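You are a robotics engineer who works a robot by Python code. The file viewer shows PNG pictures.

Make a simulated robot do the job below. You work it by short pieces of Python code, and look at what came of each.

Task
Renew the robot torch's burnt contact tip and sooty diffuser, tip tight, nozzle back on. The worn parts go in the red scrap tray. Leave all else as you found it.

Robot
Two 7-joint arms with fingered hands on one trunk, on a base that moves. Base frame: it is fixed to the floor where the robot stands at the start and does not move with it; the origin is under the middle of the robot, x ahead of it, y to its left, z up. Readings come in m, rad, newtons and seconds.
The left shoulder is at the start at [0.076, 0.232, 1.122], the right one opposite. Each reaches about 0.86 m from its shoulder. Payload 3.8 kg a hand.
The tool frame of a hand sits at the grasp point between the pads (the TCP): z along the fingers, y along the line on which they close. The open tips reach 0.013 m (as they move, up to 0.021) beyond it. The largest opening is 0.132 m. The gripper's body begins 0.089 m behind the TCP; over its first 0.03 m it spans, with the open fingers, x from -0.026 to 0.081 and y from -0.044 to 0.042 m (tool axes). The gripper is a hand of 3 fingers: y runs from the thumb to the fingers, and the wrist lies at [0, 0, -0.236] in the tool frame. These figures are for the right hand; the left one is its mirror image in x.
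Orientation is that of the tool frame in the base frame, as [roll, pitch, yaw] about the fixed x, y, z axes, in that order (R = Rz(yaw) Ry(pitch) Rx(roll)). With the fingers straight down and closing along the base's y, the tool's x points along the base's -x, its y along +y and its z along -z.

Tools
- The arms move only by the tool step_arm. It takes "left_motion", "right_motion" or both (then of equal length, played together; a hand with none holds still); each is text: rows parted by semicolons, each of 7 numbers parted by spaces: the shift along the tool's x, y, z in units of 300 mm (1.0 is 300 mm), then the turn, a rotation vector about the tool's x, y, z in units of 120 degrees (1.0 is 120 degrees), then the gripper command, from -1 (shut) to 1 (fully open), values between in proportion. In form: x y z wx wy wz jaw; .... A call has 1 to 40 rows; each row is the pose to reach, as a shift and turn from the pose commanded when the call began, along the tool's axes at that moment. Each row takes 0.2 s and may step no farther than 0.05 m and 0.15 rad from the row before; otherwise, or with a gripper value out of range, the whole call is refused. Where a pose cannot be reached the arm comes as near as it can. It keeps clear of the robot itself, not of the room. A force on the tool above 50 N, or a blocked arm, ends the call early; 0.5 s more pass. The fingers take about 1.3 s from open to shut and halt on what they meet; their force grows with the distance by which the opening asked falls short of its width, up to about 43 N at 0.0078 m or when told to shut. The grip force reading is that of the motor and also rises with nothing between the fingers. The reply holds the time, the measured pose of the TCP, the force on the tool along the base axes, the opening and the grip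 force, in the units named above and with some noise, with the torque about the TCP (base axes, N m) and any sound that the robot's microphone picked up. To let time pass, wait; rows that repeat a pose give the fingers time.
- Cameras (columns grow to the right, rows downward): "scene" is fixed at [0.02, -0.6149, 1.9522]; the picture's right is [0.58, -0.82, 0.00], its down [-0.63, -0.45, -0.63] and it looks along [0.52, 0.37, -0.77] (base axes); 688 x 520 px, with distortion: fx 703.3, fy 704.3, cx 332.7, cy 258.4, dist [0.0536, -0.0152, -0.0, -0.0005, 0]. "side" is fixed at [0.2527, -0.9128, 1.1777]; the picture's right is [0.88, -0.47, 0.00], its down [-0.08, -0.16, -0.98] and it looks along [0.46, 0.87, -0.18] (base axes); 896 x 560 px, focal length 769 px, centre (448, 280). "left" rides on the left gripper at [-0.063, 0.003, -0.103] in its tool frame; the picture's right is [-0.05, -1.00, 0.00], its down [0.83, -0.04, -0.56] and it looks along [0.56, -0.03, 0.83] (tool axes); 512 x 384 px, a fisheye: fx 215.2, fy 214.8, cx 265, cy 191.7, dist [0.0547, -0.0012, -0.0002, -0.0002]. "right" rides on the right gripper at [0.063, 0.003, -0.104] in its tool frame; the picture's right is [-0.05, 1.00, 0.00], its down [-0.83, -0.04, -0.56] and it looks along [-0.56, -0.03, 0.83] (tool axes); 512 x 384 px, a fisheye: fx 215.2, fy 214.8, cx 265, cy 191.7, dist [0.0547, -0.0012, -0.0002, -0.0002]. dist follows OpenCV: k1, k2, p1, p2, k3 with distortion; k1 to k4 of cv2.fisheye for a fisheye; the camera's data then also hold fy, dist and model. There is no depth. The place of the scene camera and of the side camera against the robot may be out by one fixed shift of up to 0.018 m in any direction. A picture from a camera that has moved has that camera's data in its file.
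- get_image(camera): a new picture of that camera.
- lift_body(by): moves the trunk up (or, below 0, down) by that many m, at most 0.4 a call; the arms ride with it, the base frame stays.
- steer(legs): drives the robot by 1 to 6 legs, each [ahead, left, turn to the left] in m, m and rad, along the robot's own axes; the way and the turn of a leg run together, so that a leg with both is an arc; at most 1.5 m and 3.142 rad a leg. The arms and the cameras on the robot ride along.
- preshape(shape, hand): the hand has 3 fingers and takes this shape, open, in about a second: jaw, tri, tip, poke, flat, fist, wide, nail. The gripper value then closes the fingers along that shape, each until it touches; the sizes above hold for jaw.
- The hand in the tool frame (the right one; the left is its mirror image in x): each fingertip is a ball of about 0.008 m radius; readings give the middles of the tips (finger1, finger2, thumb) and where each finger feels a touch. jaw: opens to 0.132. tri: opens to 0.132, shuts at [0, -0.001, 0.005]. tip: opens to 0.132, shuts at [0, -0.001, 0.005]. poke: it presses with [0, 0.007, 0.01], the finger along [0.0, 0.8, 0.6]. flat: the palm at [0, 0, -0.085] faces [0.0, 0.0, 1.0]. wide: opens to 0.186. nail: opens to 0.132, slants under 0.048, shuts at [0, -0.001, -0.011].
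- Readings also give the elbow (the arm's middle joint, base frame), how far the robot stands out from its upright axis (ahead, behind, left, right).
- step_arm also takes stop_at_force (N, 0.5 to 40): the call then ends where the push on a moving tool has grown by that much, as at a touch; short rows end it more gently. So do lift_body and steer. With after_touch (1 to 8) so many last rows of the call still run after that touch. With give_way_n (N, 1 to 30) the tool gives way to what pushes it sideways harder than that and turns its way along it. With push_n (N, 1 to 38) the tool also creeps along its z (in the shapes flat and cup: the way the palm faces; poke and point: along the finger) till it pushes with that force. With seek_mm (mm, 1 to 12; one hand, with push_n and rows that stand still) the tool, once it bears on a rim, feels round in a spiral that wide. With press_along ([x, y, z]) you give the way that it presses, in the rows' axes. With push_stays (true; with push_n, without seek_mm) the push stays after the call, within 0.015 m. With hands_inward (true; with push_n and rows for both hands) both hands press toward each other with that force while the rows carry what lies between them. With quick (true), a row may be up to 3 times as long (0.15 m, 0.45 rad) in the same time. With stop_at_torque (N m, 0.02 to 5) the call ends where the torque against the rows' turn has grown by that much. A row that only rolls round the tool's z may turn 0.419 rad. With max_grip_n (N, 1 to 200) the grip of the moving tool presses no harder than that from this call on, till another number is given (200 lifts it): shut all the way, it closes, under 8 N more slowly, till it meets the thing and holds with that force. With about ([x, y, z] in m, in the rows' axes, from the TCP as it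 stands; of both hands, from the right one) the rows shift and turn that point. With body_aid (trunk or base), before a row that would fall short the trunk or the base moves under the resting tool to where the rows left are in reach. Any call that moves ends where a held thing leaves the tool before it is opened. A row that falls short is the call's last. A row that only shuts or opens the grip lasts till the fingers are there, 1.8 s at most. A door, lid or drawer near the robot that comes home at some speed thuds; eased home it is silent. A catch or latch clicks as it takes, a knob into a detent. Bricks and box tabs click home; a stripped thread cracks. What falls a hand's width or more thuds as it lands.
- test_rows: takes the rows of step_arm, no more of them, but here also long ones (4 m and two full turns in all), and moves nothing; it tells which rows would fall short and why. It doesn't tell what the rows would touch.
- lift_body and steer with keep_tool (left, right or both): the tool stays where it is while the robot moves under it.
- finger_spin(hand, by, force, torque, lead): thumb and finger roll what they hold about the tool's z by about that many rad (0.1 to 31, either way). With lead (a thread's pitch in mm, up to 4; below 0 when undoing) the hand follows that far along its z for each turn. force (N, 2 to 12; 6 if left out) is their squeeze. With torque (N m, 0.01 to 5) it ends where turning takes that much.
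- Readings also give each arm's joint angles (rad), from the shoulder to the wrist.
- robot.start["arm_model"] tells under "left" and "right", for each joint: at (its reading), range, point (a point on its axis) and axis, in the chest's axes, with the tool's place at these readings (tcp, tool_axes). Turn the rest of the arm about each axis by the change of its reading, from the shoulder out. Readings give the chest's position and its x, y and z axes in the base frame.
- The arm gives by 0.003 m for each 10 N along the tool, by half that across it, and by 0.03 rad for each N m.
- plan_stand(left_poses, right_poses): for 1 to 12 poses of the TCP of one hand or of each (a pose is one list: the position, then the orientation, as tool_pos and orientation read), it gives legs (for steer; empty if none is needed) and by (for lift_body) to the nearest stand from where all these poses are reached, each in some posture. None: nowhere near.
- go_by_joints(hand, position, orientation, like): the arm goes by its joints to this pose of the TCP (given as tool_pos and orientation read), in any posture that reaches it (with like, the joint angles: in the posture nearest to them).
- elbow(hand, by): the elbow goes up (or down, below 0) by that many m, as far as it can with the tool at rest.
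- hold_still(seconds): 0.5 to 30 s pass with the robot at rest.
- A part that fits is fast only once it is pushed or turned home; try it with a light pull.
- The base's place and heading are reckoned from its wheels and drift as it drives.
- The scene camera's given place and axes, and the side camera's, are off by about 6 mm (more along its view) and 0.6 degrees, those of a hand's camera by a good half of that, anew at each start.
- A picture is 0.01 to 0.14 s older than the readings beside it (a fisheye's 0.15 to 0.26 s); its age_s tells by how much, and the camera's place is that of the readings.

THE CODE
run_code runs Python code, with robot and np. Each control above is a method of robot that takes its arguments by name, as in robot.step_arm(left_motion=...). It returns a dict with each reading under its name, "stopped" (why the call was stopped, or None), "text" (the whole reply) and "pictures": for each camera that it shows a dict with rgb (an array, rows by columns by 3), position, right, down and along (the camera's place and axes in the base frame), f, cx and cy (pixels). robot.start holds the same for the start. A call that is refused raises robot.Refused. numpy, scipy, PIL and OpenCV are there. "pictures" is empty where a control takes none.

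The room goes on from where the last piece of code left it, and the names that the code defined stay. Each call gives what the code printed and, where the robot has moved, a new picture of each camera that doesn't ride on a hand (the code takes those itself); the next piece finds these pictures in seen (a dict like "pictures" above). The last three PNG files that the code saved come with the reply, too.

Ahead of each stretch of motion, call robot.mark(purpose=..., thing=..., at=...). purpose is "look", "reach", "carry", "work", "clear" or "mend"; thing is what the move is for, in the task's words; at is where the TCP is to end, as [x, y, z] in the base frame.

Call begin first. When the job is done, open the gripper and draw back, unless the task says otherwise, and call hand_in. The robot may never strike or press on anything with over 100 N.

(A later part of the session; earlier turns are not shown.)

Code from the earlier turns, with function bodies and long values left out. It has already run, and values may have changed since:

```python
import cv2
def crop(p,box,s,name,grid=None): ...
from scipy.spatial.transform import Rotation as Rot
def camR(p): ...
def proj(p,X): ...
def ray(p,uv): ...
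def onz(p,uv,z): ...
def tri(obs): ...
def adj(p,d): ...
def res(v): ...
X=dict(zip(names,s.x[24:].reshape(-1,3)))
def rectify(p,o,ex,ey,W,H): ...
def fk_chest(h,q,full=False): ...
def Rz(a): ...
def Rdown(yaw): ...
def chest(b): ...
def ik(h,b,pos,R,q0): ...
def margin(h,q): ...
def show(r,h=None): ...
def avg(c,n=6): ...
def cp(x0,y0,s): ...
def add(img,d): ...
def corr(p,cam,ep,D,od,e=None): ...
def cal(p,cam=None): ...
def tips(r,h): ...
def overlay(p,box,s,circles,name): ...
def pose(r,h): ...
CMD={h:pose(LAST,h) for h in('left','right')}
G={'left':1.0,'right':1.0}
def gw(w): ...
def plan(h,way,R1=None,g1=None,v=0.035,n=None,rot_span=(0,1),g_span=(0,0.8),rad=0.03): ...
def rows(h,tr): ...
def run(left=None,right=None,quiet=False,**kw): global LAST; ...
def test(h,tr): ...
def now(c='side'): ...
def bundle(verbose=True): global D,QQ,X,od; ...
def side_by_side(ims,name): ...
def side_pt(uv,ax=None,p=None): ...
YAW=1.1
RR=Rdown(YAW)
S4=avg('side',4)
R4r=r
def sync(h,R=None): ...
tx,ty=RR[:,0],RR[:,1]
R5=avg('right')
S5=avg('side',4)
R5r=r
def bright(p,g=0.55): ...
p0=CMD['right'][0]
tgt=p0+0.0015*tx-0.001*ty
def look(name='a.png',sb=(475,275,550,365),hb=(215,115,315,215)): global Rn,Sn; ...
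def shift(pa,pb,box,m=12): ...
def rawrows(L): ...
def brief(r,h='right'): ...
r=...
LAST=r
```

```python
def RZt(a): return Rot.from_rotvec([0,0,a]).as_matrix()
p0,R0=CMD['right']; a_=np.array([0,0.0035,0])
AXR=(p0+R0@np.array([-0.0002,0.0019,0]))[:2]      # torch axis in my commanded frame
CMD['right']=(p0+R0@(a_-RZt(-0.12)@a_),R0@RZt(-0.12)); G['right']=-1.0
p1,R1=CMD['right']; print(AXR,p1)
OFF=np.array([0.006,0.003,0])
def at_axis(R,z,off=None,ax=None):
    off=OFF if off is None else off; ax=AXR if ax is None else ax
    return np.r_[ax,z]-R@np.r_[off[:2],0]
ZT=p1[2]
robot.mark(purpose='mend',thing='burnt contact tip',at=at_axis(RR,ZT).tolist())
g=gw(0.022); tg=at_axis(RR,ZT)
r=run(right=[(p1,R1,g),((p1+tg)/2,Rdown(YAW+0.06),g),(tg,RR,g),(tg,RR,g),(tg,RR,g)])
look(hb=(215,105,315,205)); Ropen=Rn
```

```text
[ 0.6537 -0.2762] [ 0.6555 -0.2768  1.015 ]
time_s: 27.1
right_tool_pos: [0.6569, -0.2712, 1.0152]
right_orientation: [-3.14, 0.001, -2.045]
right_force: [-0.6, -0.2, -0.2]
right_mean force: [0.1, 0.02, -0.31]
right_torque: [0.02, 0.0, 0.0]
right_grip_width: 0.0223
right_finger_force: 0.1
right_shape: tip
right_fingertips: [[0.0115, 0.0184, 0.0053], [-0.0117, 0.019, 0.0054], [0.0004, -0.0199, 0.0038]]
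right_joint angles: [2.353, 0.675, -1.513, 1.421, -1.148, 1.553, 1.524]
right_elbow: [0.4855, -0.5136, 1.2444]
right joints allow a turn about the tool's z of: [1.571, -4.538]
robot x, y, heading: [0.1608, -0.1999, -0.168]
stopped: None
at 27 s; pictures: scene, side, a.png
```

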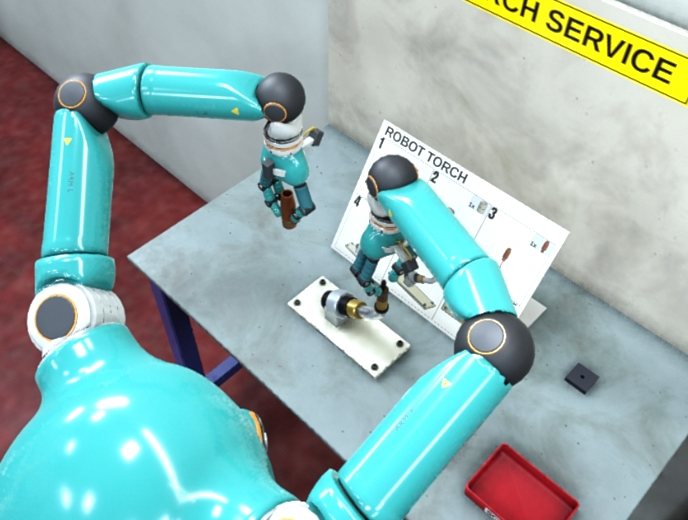

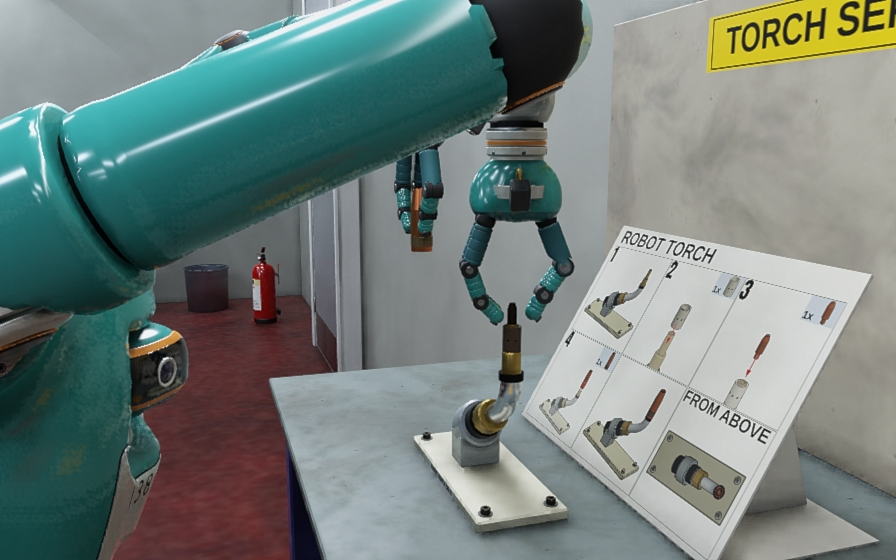

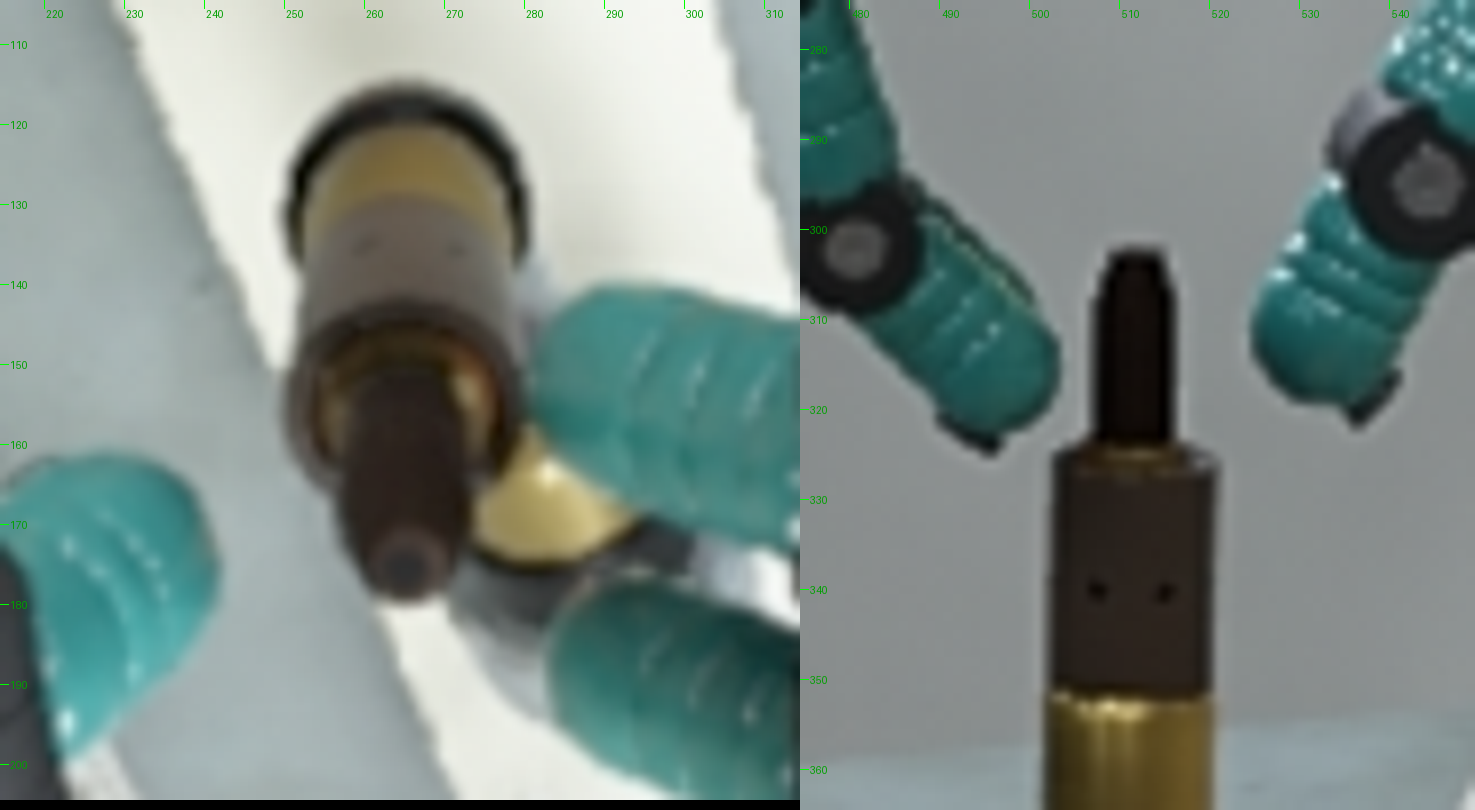

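```python
TC=dict(R5); TC.update(position=np.array([0.063,0.003,-0.104]),right=np.array([-0.0517,0.9986,0]),down=np.array([-0.8303,-0.043,-0.5555]),along=np.array([-0.5548,-0.0287,0.8315]))
TC=cal(TC,'right')
print('V-gripped tip top in tool',onz(TC,(268.0,184.3),-0.0068),' now',onz(TC,(265.1,175.4),-0.0068))
p1,R1=CMD['right']
r=run(right=[(p1,R1,-1.0)]*3,max_grip_n=25)
look(hb=(215,105,315,205))
```

```text
V-gripped tip top in tool [-0.0009  0.0028 -0.0068]  now [ 0.0046  0.0016 -0.0068]
time_s: 29.4
right_tool_pos: [0.6588, -0.2717, 1.015]
right_orientation: [3.141, -0.001, -2.045]
right_force: [1.9, -2.6, 0.3]
right_mean force: [0.4, -0.33, 0.08]
right_torque: [0.0, 0.05, -0.03]
right_grip_width: 0.0007
right_finger_force: 25.6
right_shape: tip
right_fingertips: [[0.0126, 0.0099, 0.005], [-0.0119, -0.0005, 0.0015], [0.0003, -0.0066, 0.0028]]
right_touch: [[0.0091, 0.0058, 0.0053], -, [0.0012, -0.0022, 0.0034]]
right_joint angles: [2.351, 0.675, -1.513, 1.419, -1.148, 1.555, 1.522]
right_elbow: [0.4872, -0.5168, 1.2458]
right joints allow a turn about the tool's z of: [1.571, -4.538]
robot x, y, heading: [0.1608, -0.1999, -0.168]
stopped: None
at 29 s; pictures: scene, side, a.png
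```

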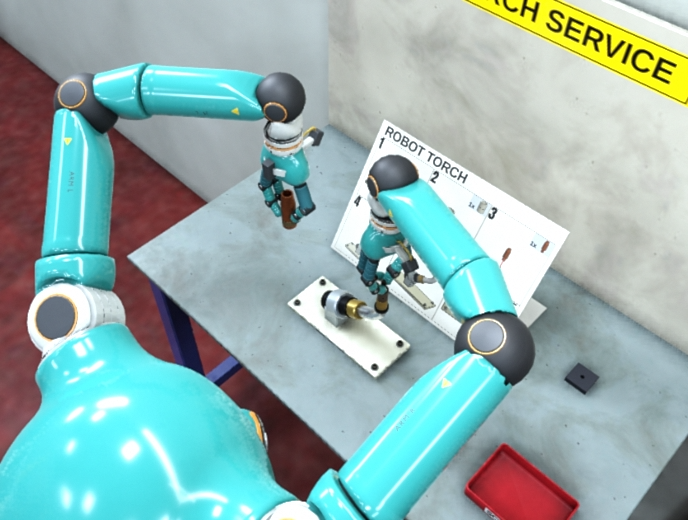

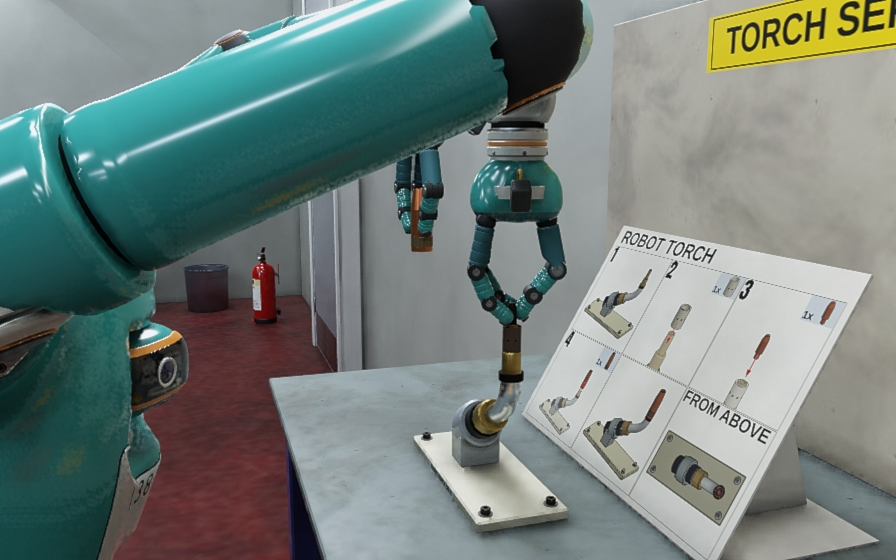

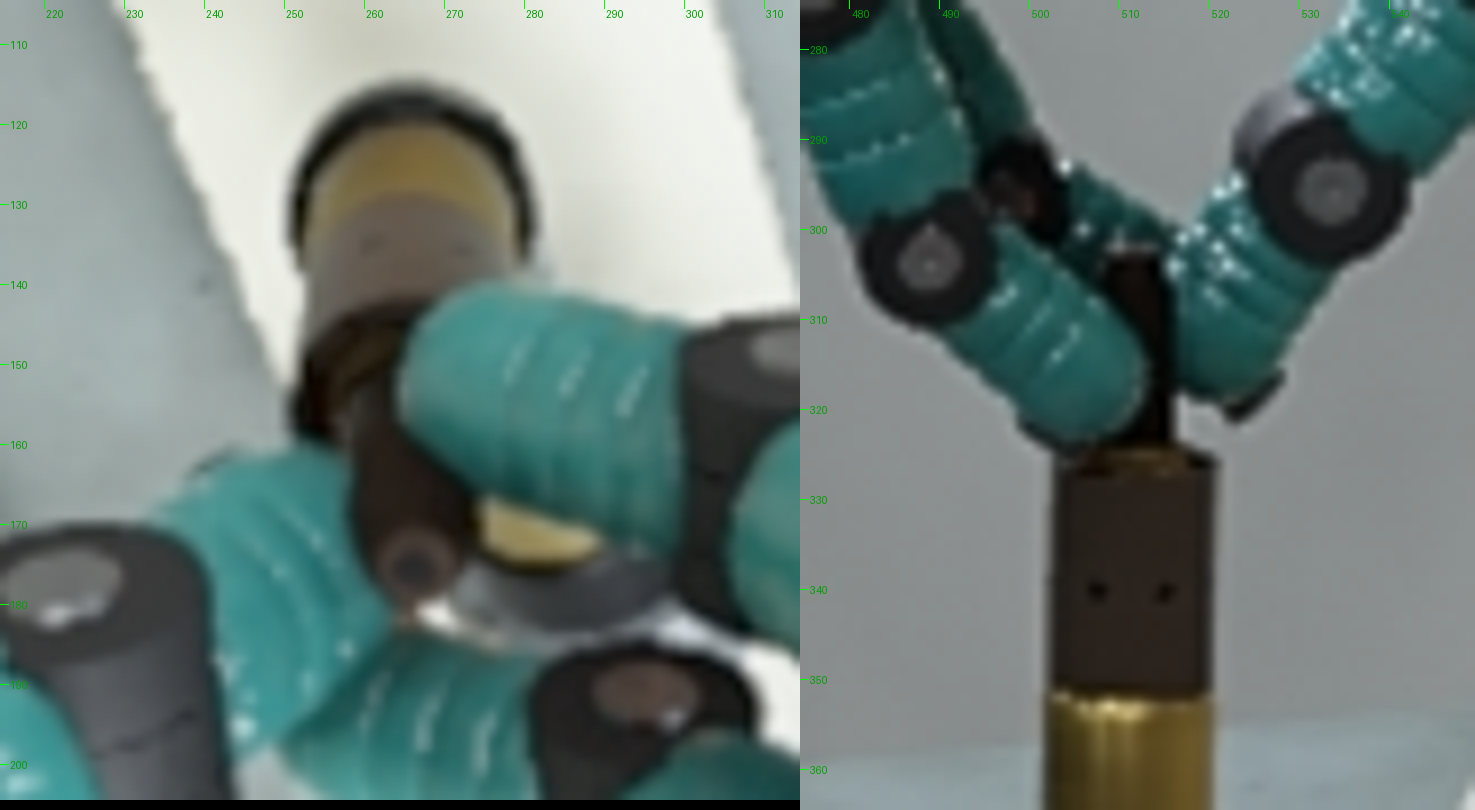

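```python
OFF=np.array([0.0055,0.0022,0]); p1,R1=CMD['right']; AXR=(p1+R1@OFF)[:2]; print(AXR)
def yaw_of(R): return float(np.arctan2(-R[1,0],-R[0,0]))
YW=YAW   # unwrapped yaw of the right hand
def turn(y0,y1,z0,z1,g,step=0.14,n=None):
    n=n or int(np.ceil(abs(y1-y0)/step)); return [(at_axis(Rdown(y0+(y1-y0)*k/n),z0+(z1-z0)*k/n),Rdown(y0+(y1-y0)*k/n),g) for k in range(1,n+1)]
def axial(r):
    p,R=pose(r,'right'); F=np.array(r['right_force']); T=np.array(r['right_torque']); o=CMD['right'][1]@OFF
    return 'axial torque %.3f  F tool %s'%(T[2]-np.cross(o,F)[2],CMD['right'][1].T@F)
robot.mark(purpose='work',thing='burnt contact tip',at=at_axis(RR,ZT).tolist())
r=run(right=turn(YW,YW+0.2,ZT,ZT,-1.0,n=3),quiet=True); YW+=0.2; brief(r); print(axial(r))
look(hb=(215,105,315,205))
```

```text
[ 0.6546 -0.2761]
time_s: 30.4
right_tool_pos: [0.6584, -0.2723, 1.0153]
right_orientation: [3.14, -0.005, -1.845]
right_force: [1.2, -3.0, 0.4]
right_torque: [-0.01, 0.01, -0.06]
right_grip_width: 0.0004
right_finger_force: 24.8
right_fingertips: [[0.0126, 0.0099, 0.005], [-0.0119, -0.0005, 0.0015], [0.0003, -0.0066, 0.0028]]
right_touch: [[0.0085, 0.007, 0.0051], -, [0.0, -0.0019, 0.0028]]
right_joint angles: [2.337, 0.672, -1.489, 1.419, -1.166, 1.573, 1.333]
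right joints allow a turn about the tool's z of: [1.745, -4.363]
stopped: None
axial torque -0.076  F tool [ 2.5697 -1.9588 -0.4   ]
at 30 s; pictures: scene, side, a.png
```

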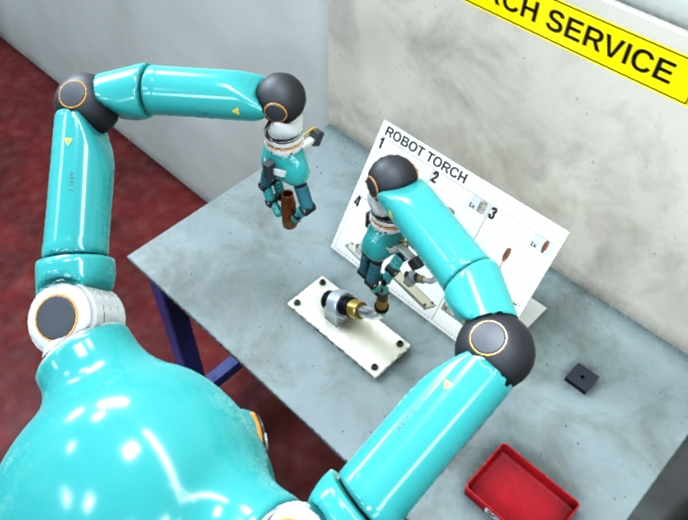

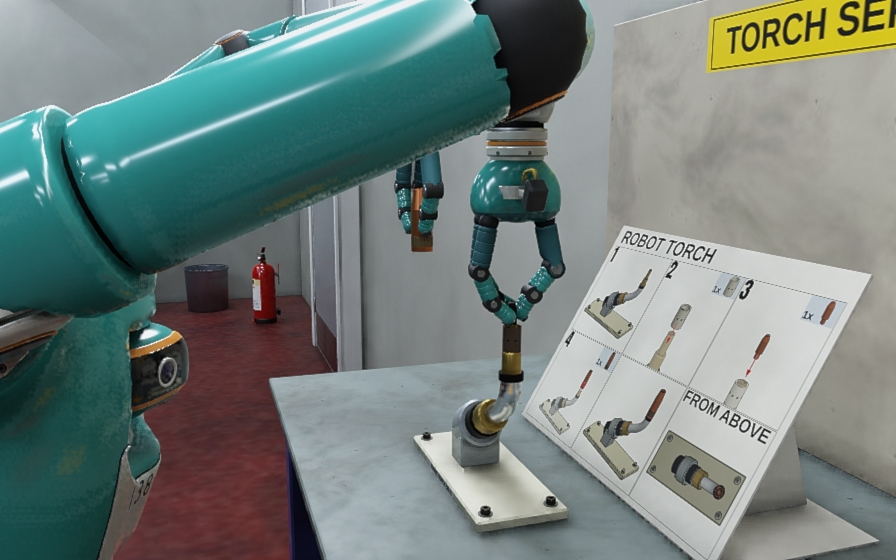

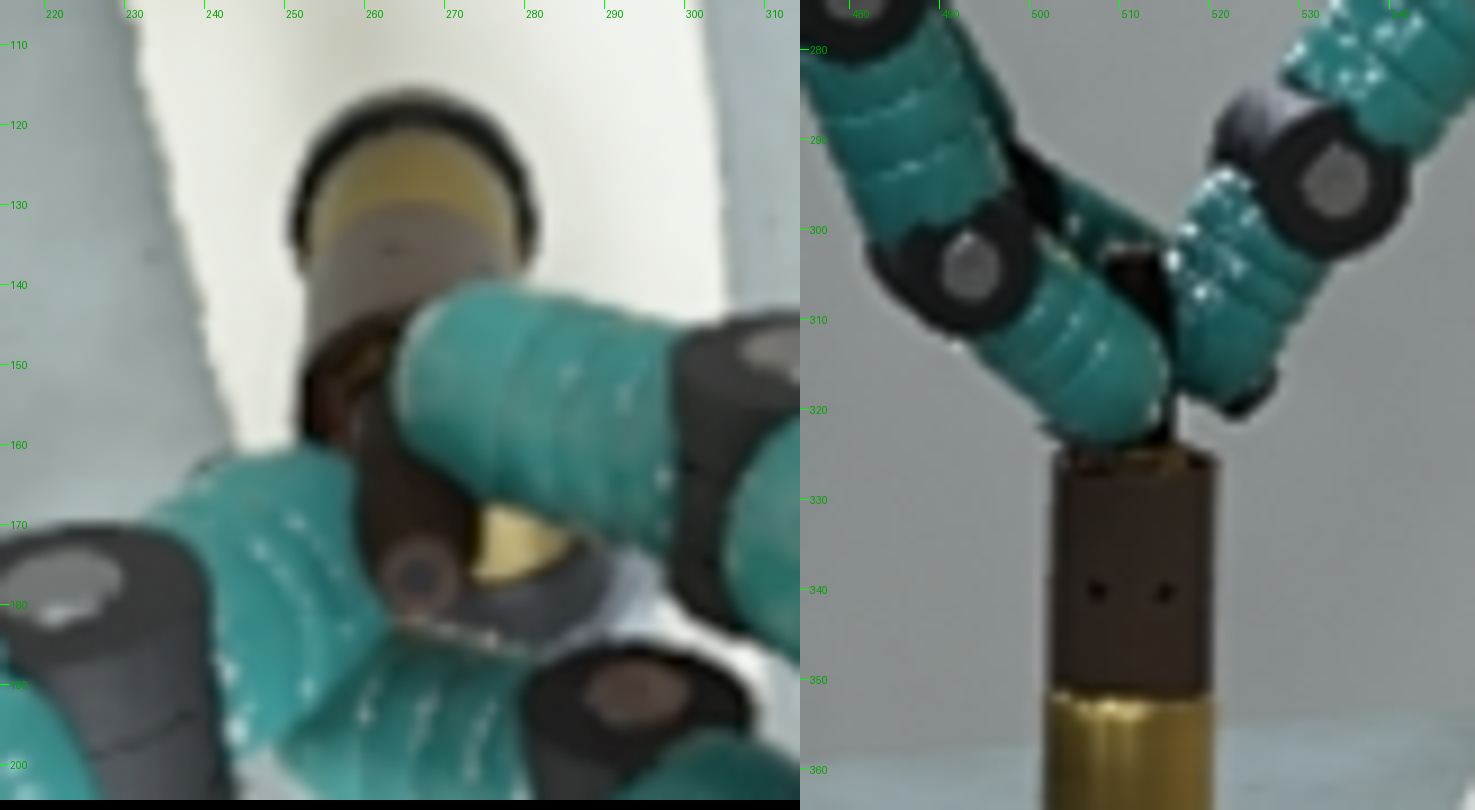

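```python
r=run(right=turn(YW,YW+0.55,ZT,ZT+0.0001,-1.0),quiet=True); YW+=0.55; brief(r); print(axial(r))
look(hb=(215,105,315,205))
```

```text
time_s: 31.7
right_tool_pos: [0.6594, -0.2711, 1.0153]
right_orientation: [-3.139, -0.003, -1.293]
right_force: [9.7, -5.0, 0.4]
right_torque: [0.03, -0.01, 0.02]
right_grip_width: 0.0001
right_finger_force: 24.6
right_fingertips: [[0.0123, -0.005, -0.0006], [-0.0119, -0.0005, 0.0015], [-0.0004, -0.0048, 0.0027]]
right_touch: [[0.0058, 0.003, -0.002], -, [-0.0012, -0.0008, 0.001]]
right_joint angles: [2.293, 0.672, -1.417, 1.426, -1.215, 1.611, 0.803]
right joints allow a turn about the tool's z of: [2.793, -3.84]
stopped: None
axial torque -0.040  F tool [ 7.4796 -7.9464 -0.4   ]
at 32 s; pictures: scene, side, a.png
```

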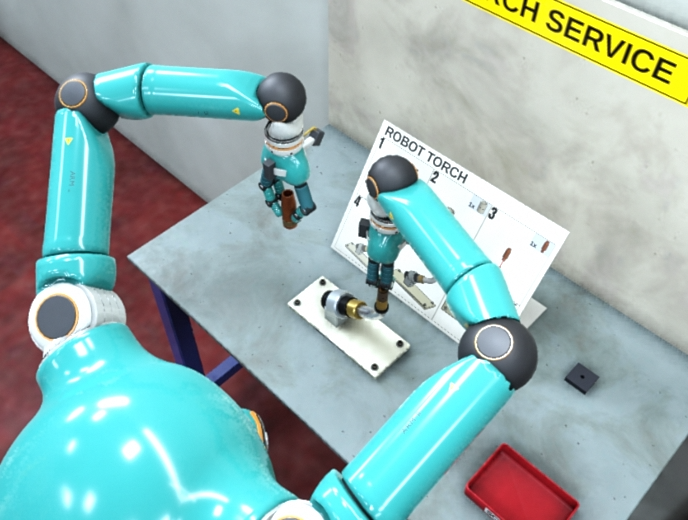

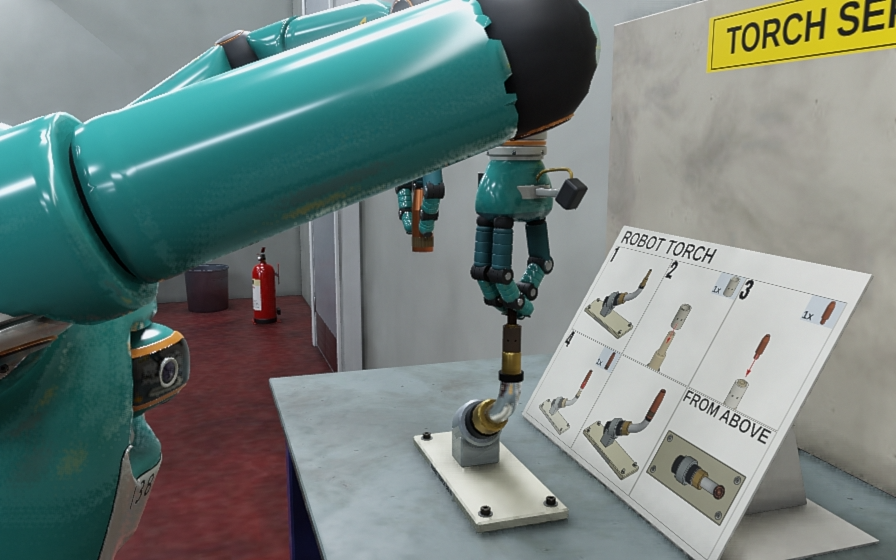

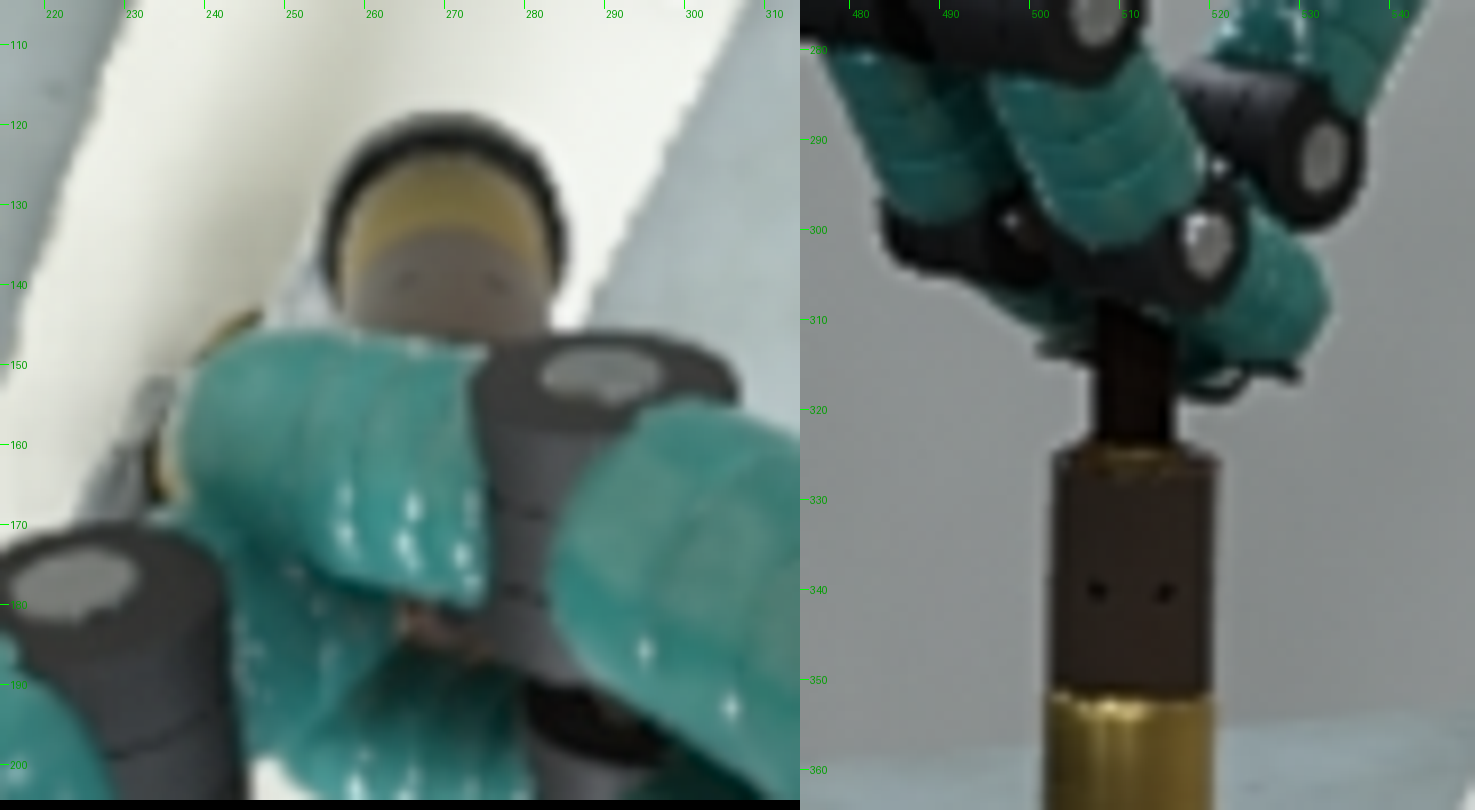

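```python
def tipcam(p,name=None):
    return p
robot.mark(purpose='mend',thing='burnt contact tip',at=at_axis(Rdown(1.1),ZT,np.array([-0.0063,0.0035,0])).tolist())
p1,R1=CMD['right']; g=gw(0.026); OFF0=OFF.copy(); OFF=np.array([-0.0063,0.0035,0])
tr=[(p1,R1,g)]; n=6
for k in range(1,n+1):
    y=YW+(1.1-YW)*k/n; tr.append((at_axis(Rdown(y),ZT,OFF0+(OFF-OFF0)*k/n),Rdown(y),g))
tr.append(tr[-1])
r=run(right=tr,quiet=True); YW=1.1; brief(r)
look(hb=(215,125,315,225)); Ropen2=Rn
```

```text
time_s: 35.4
right_tool_pos: [0.6536, -0.283, 1.0158]
right_orientation: [3.141, -0.002, -2.04]
right_force: [-1.4, -0.8, 0.0]
right_torque: [-0.01, 0.02, 0.01]
right_grip_width: 0.0259
right_finger_force: 0.0
right_fingertips: [[0.0115, 0.0205, 0.0051], [-0.012, 0.0208, 0.0052], [-0.0002, -0.0218, 0.0034]]
right_joint angles: [2.332, 0.71, -1.487, 1.457, -1.164, 1.573, 1.527]
right joints allow a turn about the tool's z of: [1.571, -4.538]
stopped: None
at 35 s; pictures: scene, side, a.png
```

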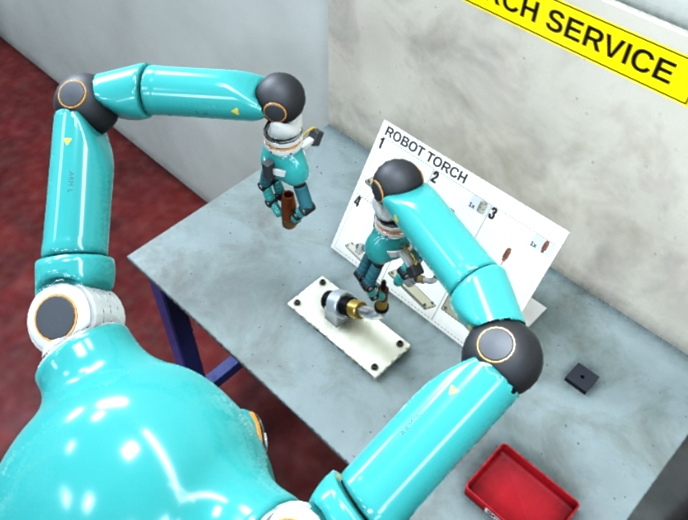

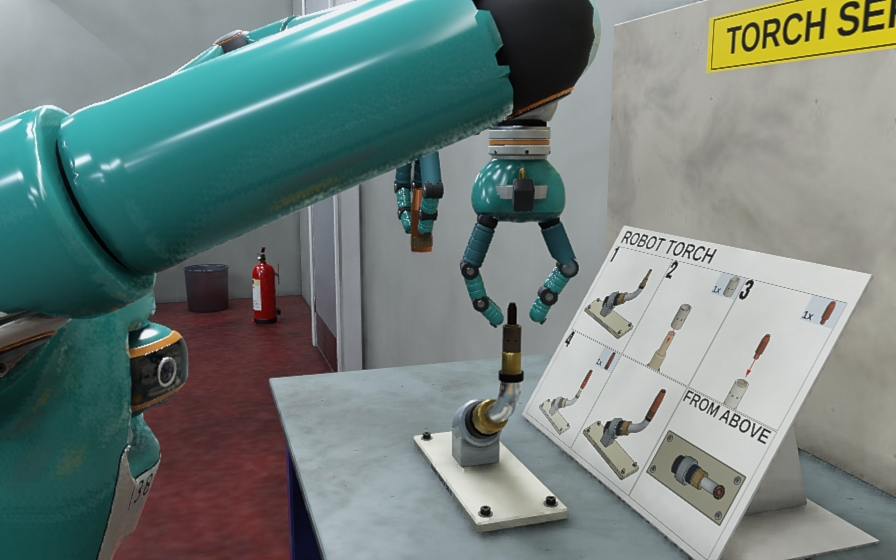

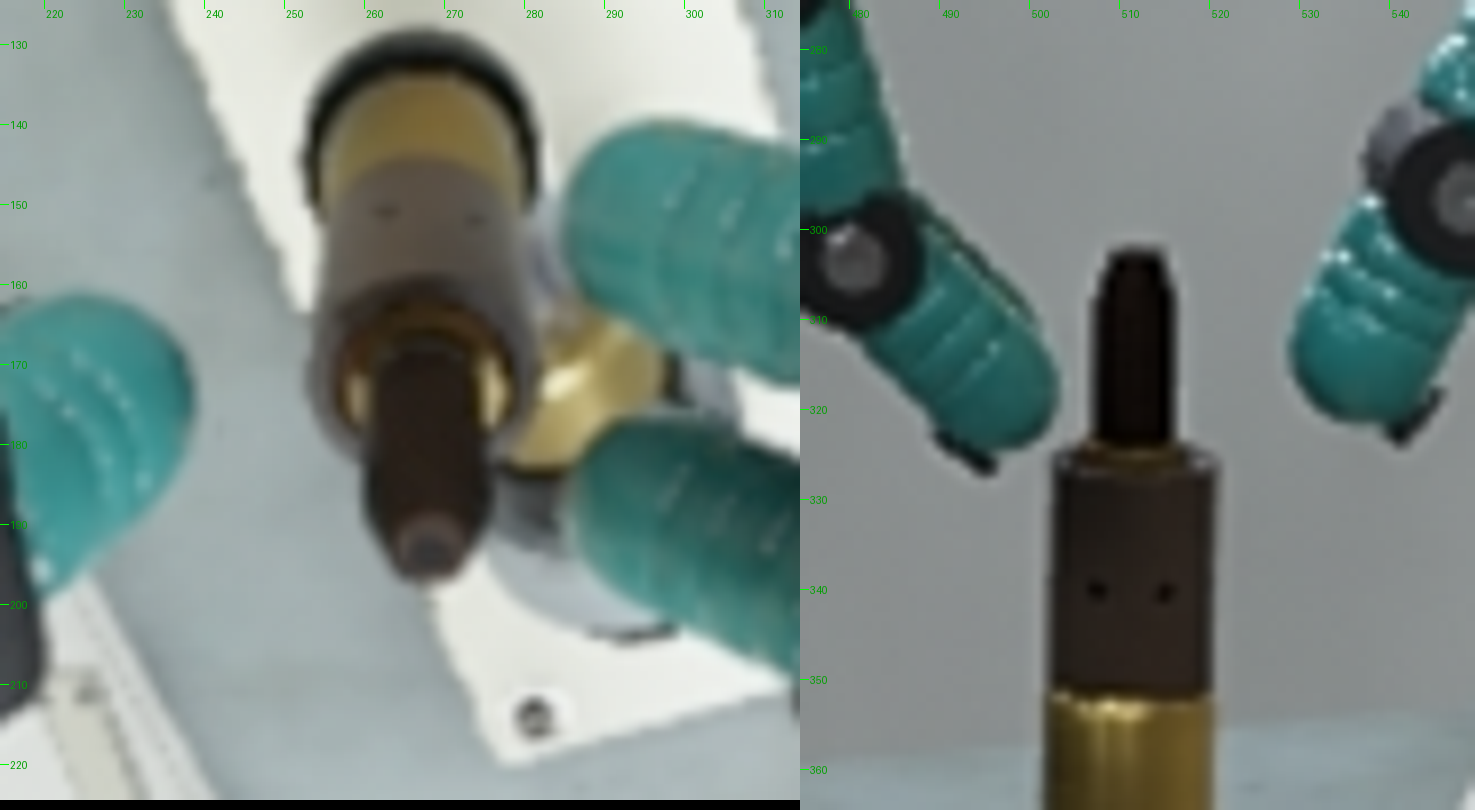

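```python
BIAS=np.array([0.00065,0.0006,0])
print(onz(TC,(268.4,192.75),-0.0068)+BIAS)
p1,R1=CMD['right']
r=run(right=[(p1,R1,-1.0)]*4,max_grip_n=35,quiet=True); brief(r); print(axial(r))
look(hb=(215,125,315,225)); Rb2=Rn
```

```text
[-0.0056  0.0034 -0.0068]
time_s: 37.5
right_tool_pos: [0.6528, -0.2825, 1.0153]
right_orientation: [3.14, -0.002, -2.038]
right_force: [-0.6, -0.2, 0.1]
right_mean force: [-0.15, -0.07, 0.07]
right_torque: [0.05, 0.04, 0.03]
right_grip_width: 0.0008
right_finger_force: 31.2
right_fingertips: [[0.012, -0.0011, 0.002], [-0.012, 0.0115, 0.0045], [0.0001, -0.0051, 0.0019]]
right_touch: [-, [-0.0094, 0.0079, 0.0048], [-0.0001, -0.0012, 0.0021]]
right_joint angles: [2.33, 0.71, -1.487, 1.457, -1.166, 1.571, 1.525]
right joints allow a turn about the tool's z of: [1.571, -4.538]
stopped: None
axial torque 0.026  F tool [ 0.4504  0.444  -0.1   ]
at 37 s; pictures: scene, side, a.png
```

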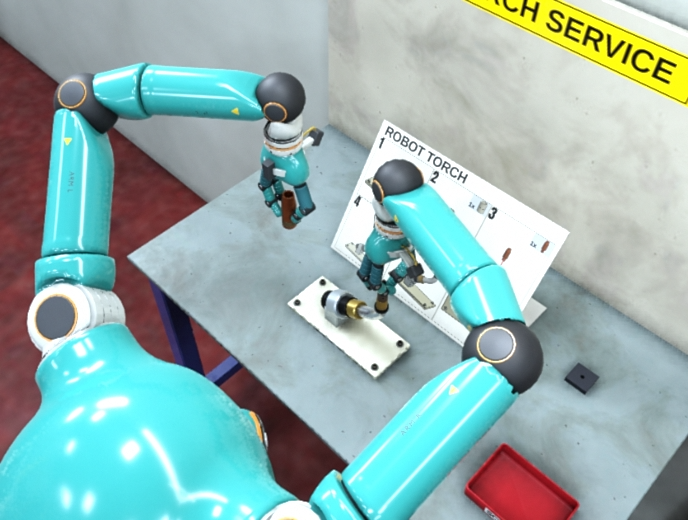

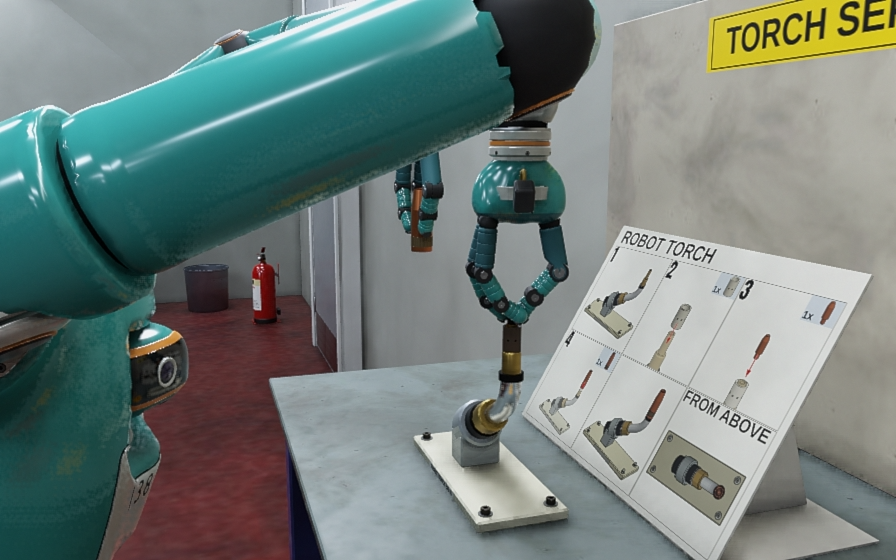

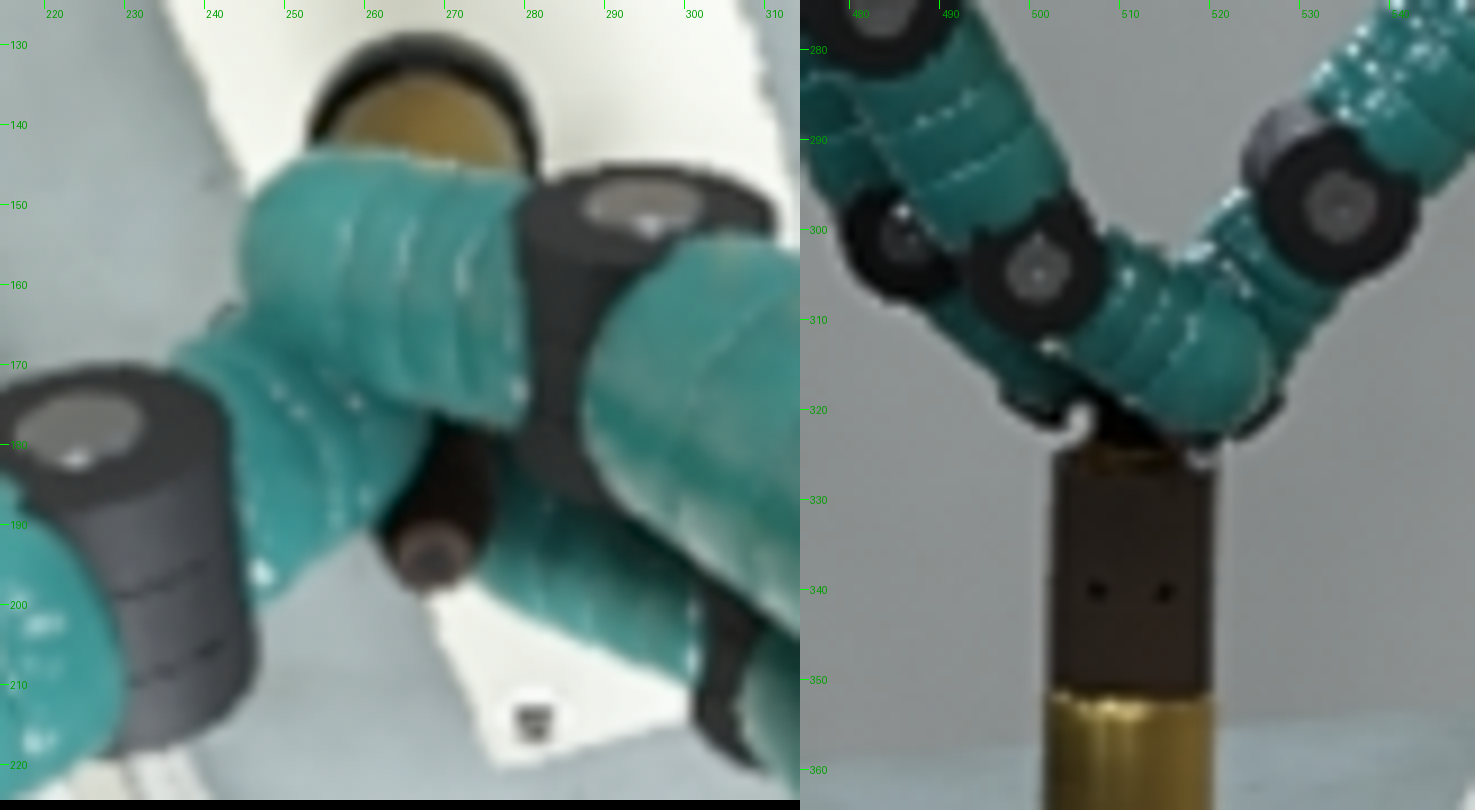

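```python
OFF=np.array([-0.0060,0.0034,0]); p1,R1=CMD['right']; AXR=(p1+R1@OFF)[:2]; print(AXR)
robot.mark(purpose='work',thing='burnt contact tip',at=at_axis(RR,ZT).tolist())
r=run(right=turn(YW,YW+0.3,ZT,ZT,-1.0,n=3),quiet=True); YW+=0.3; brief(r); print(axial(r))
look(hb=(215,125,315,225)); print('ring shift',shift(Rb2,Rn,(250,124,284,142),6),'top',shift(Rb2,Rn,(261,187,276,200),6))
```

```text
[ 0.6546 -0.2764]
time_s: 38.5
right_tool_pos: [0.6552, -0.2821, 1.0145]
right_orientation: [-3.141, -0.002, -1.746]
right_force: [-0.5, -2.2, -0.4]
right_torque: [0.04, 0.03, -0.03]
right_grip_width: 0.0002
right_finger_force: 25.1
right_fingertips: [[0.0118, -0.0018, 0.002], [-0.012, 0.0115, 0.0045], [0.0005, -0.0046, 0.0025]]
right_touch: [-, [-0.0101, 0.0073, 0.0049], [-0.0005, -0.0003, 0.0018]]
right_joint angles: [2.307, 0.707, -1.449, 1.454, -1.194, 1.592, 1.241]
right joints allow a turn about the tool's z of: [2.269, -4.189]
stopped: None
axial torque -0.038  F tool [2.253  0.1188 0.4   ]
ring shift (array([-0.75,  0.  ]), 0.988) top (array([-0.25 ,  0.875]), 0.982)
at 39 s; pictures: scene, side, a.png
```

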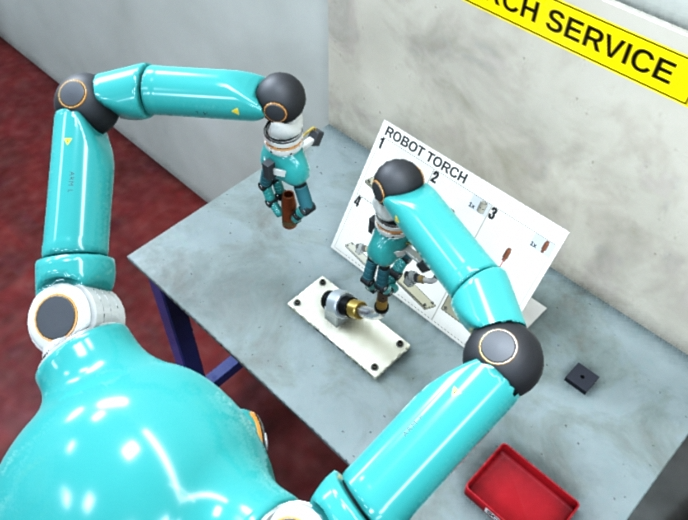

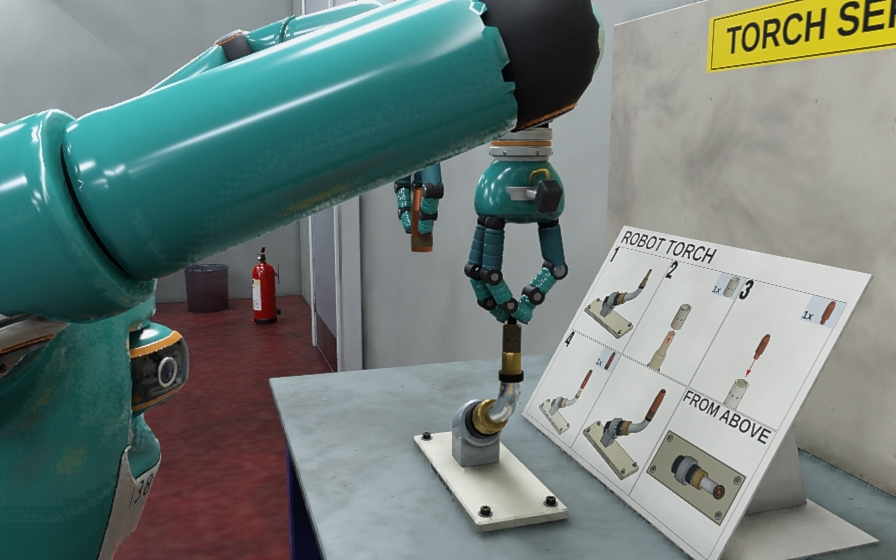

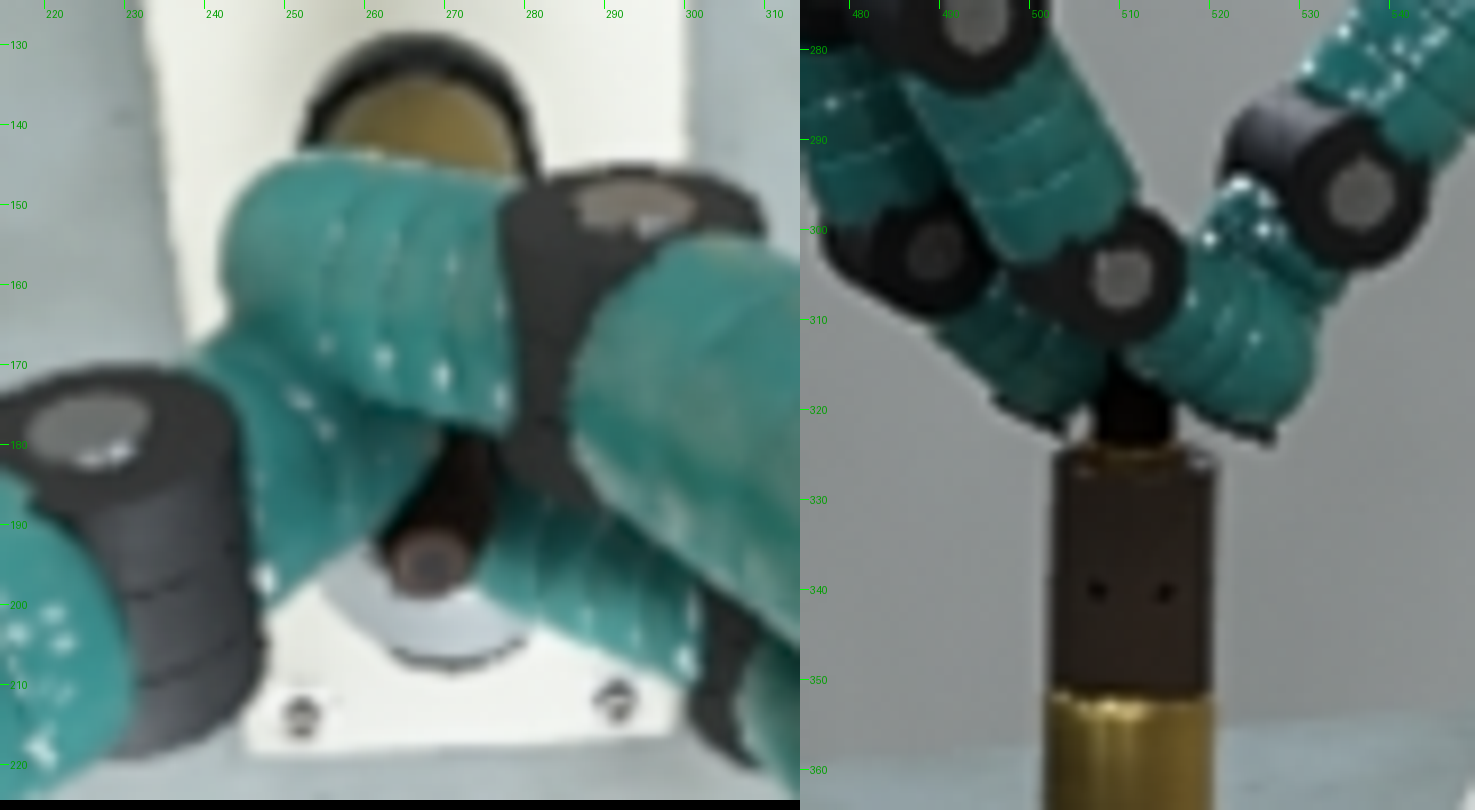

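```python
ZC=ZT
r=run(right=turn(YW,YW+1.3,ZC,ZC+0.0002,-1.0),quiet=True); YW+=1.3; ZC+=0.0002; brief(r); print(axial(r))
look(hb=(215,125,315,225)); print('ring shift',shift(Rb2,Rn,(250,124,284,142),6),'top',shift(Rb2,Rn,(261,187,276,200),6))
```

```text
time_s: 41.0
right_tool_pos: [0.6627, -0.2766, 1.0159]
right_orientation: [3.136, 0.0, -0.439]
right_force: [3.5, -1.0, 0.2]
right_torque: [-0.07, 0.0, 0.01]
right_grip_width: 0.0
right_finger_force: 34.8
right_fingertips: [[0.0113, -0.0031, 0.0018], [-0.012, 0.0115, 0.0045], [0.0005, -0.0046, 0.0025]]
right_touch: [-, [-0.0102, 0.0073, 0.0051], [-0.001, -0.0009, 0.0018]]
right_joint angles: [2.257, 0.667, -1.34, 1.407, -1.264, 1.674, -0.054]
right joints allow a turn about the tool's z of: [3.142, -2.967]
stopped: None
axial torque 0.001  F tool [ 3.5916 -0.5918 -0.2   ]
ring shift (array([-1.125,  1.25 ]), 0.894) top (array([-1.   ,  2.125]), 0.957)
at 41 s; pictures: scene, side, a.png
```

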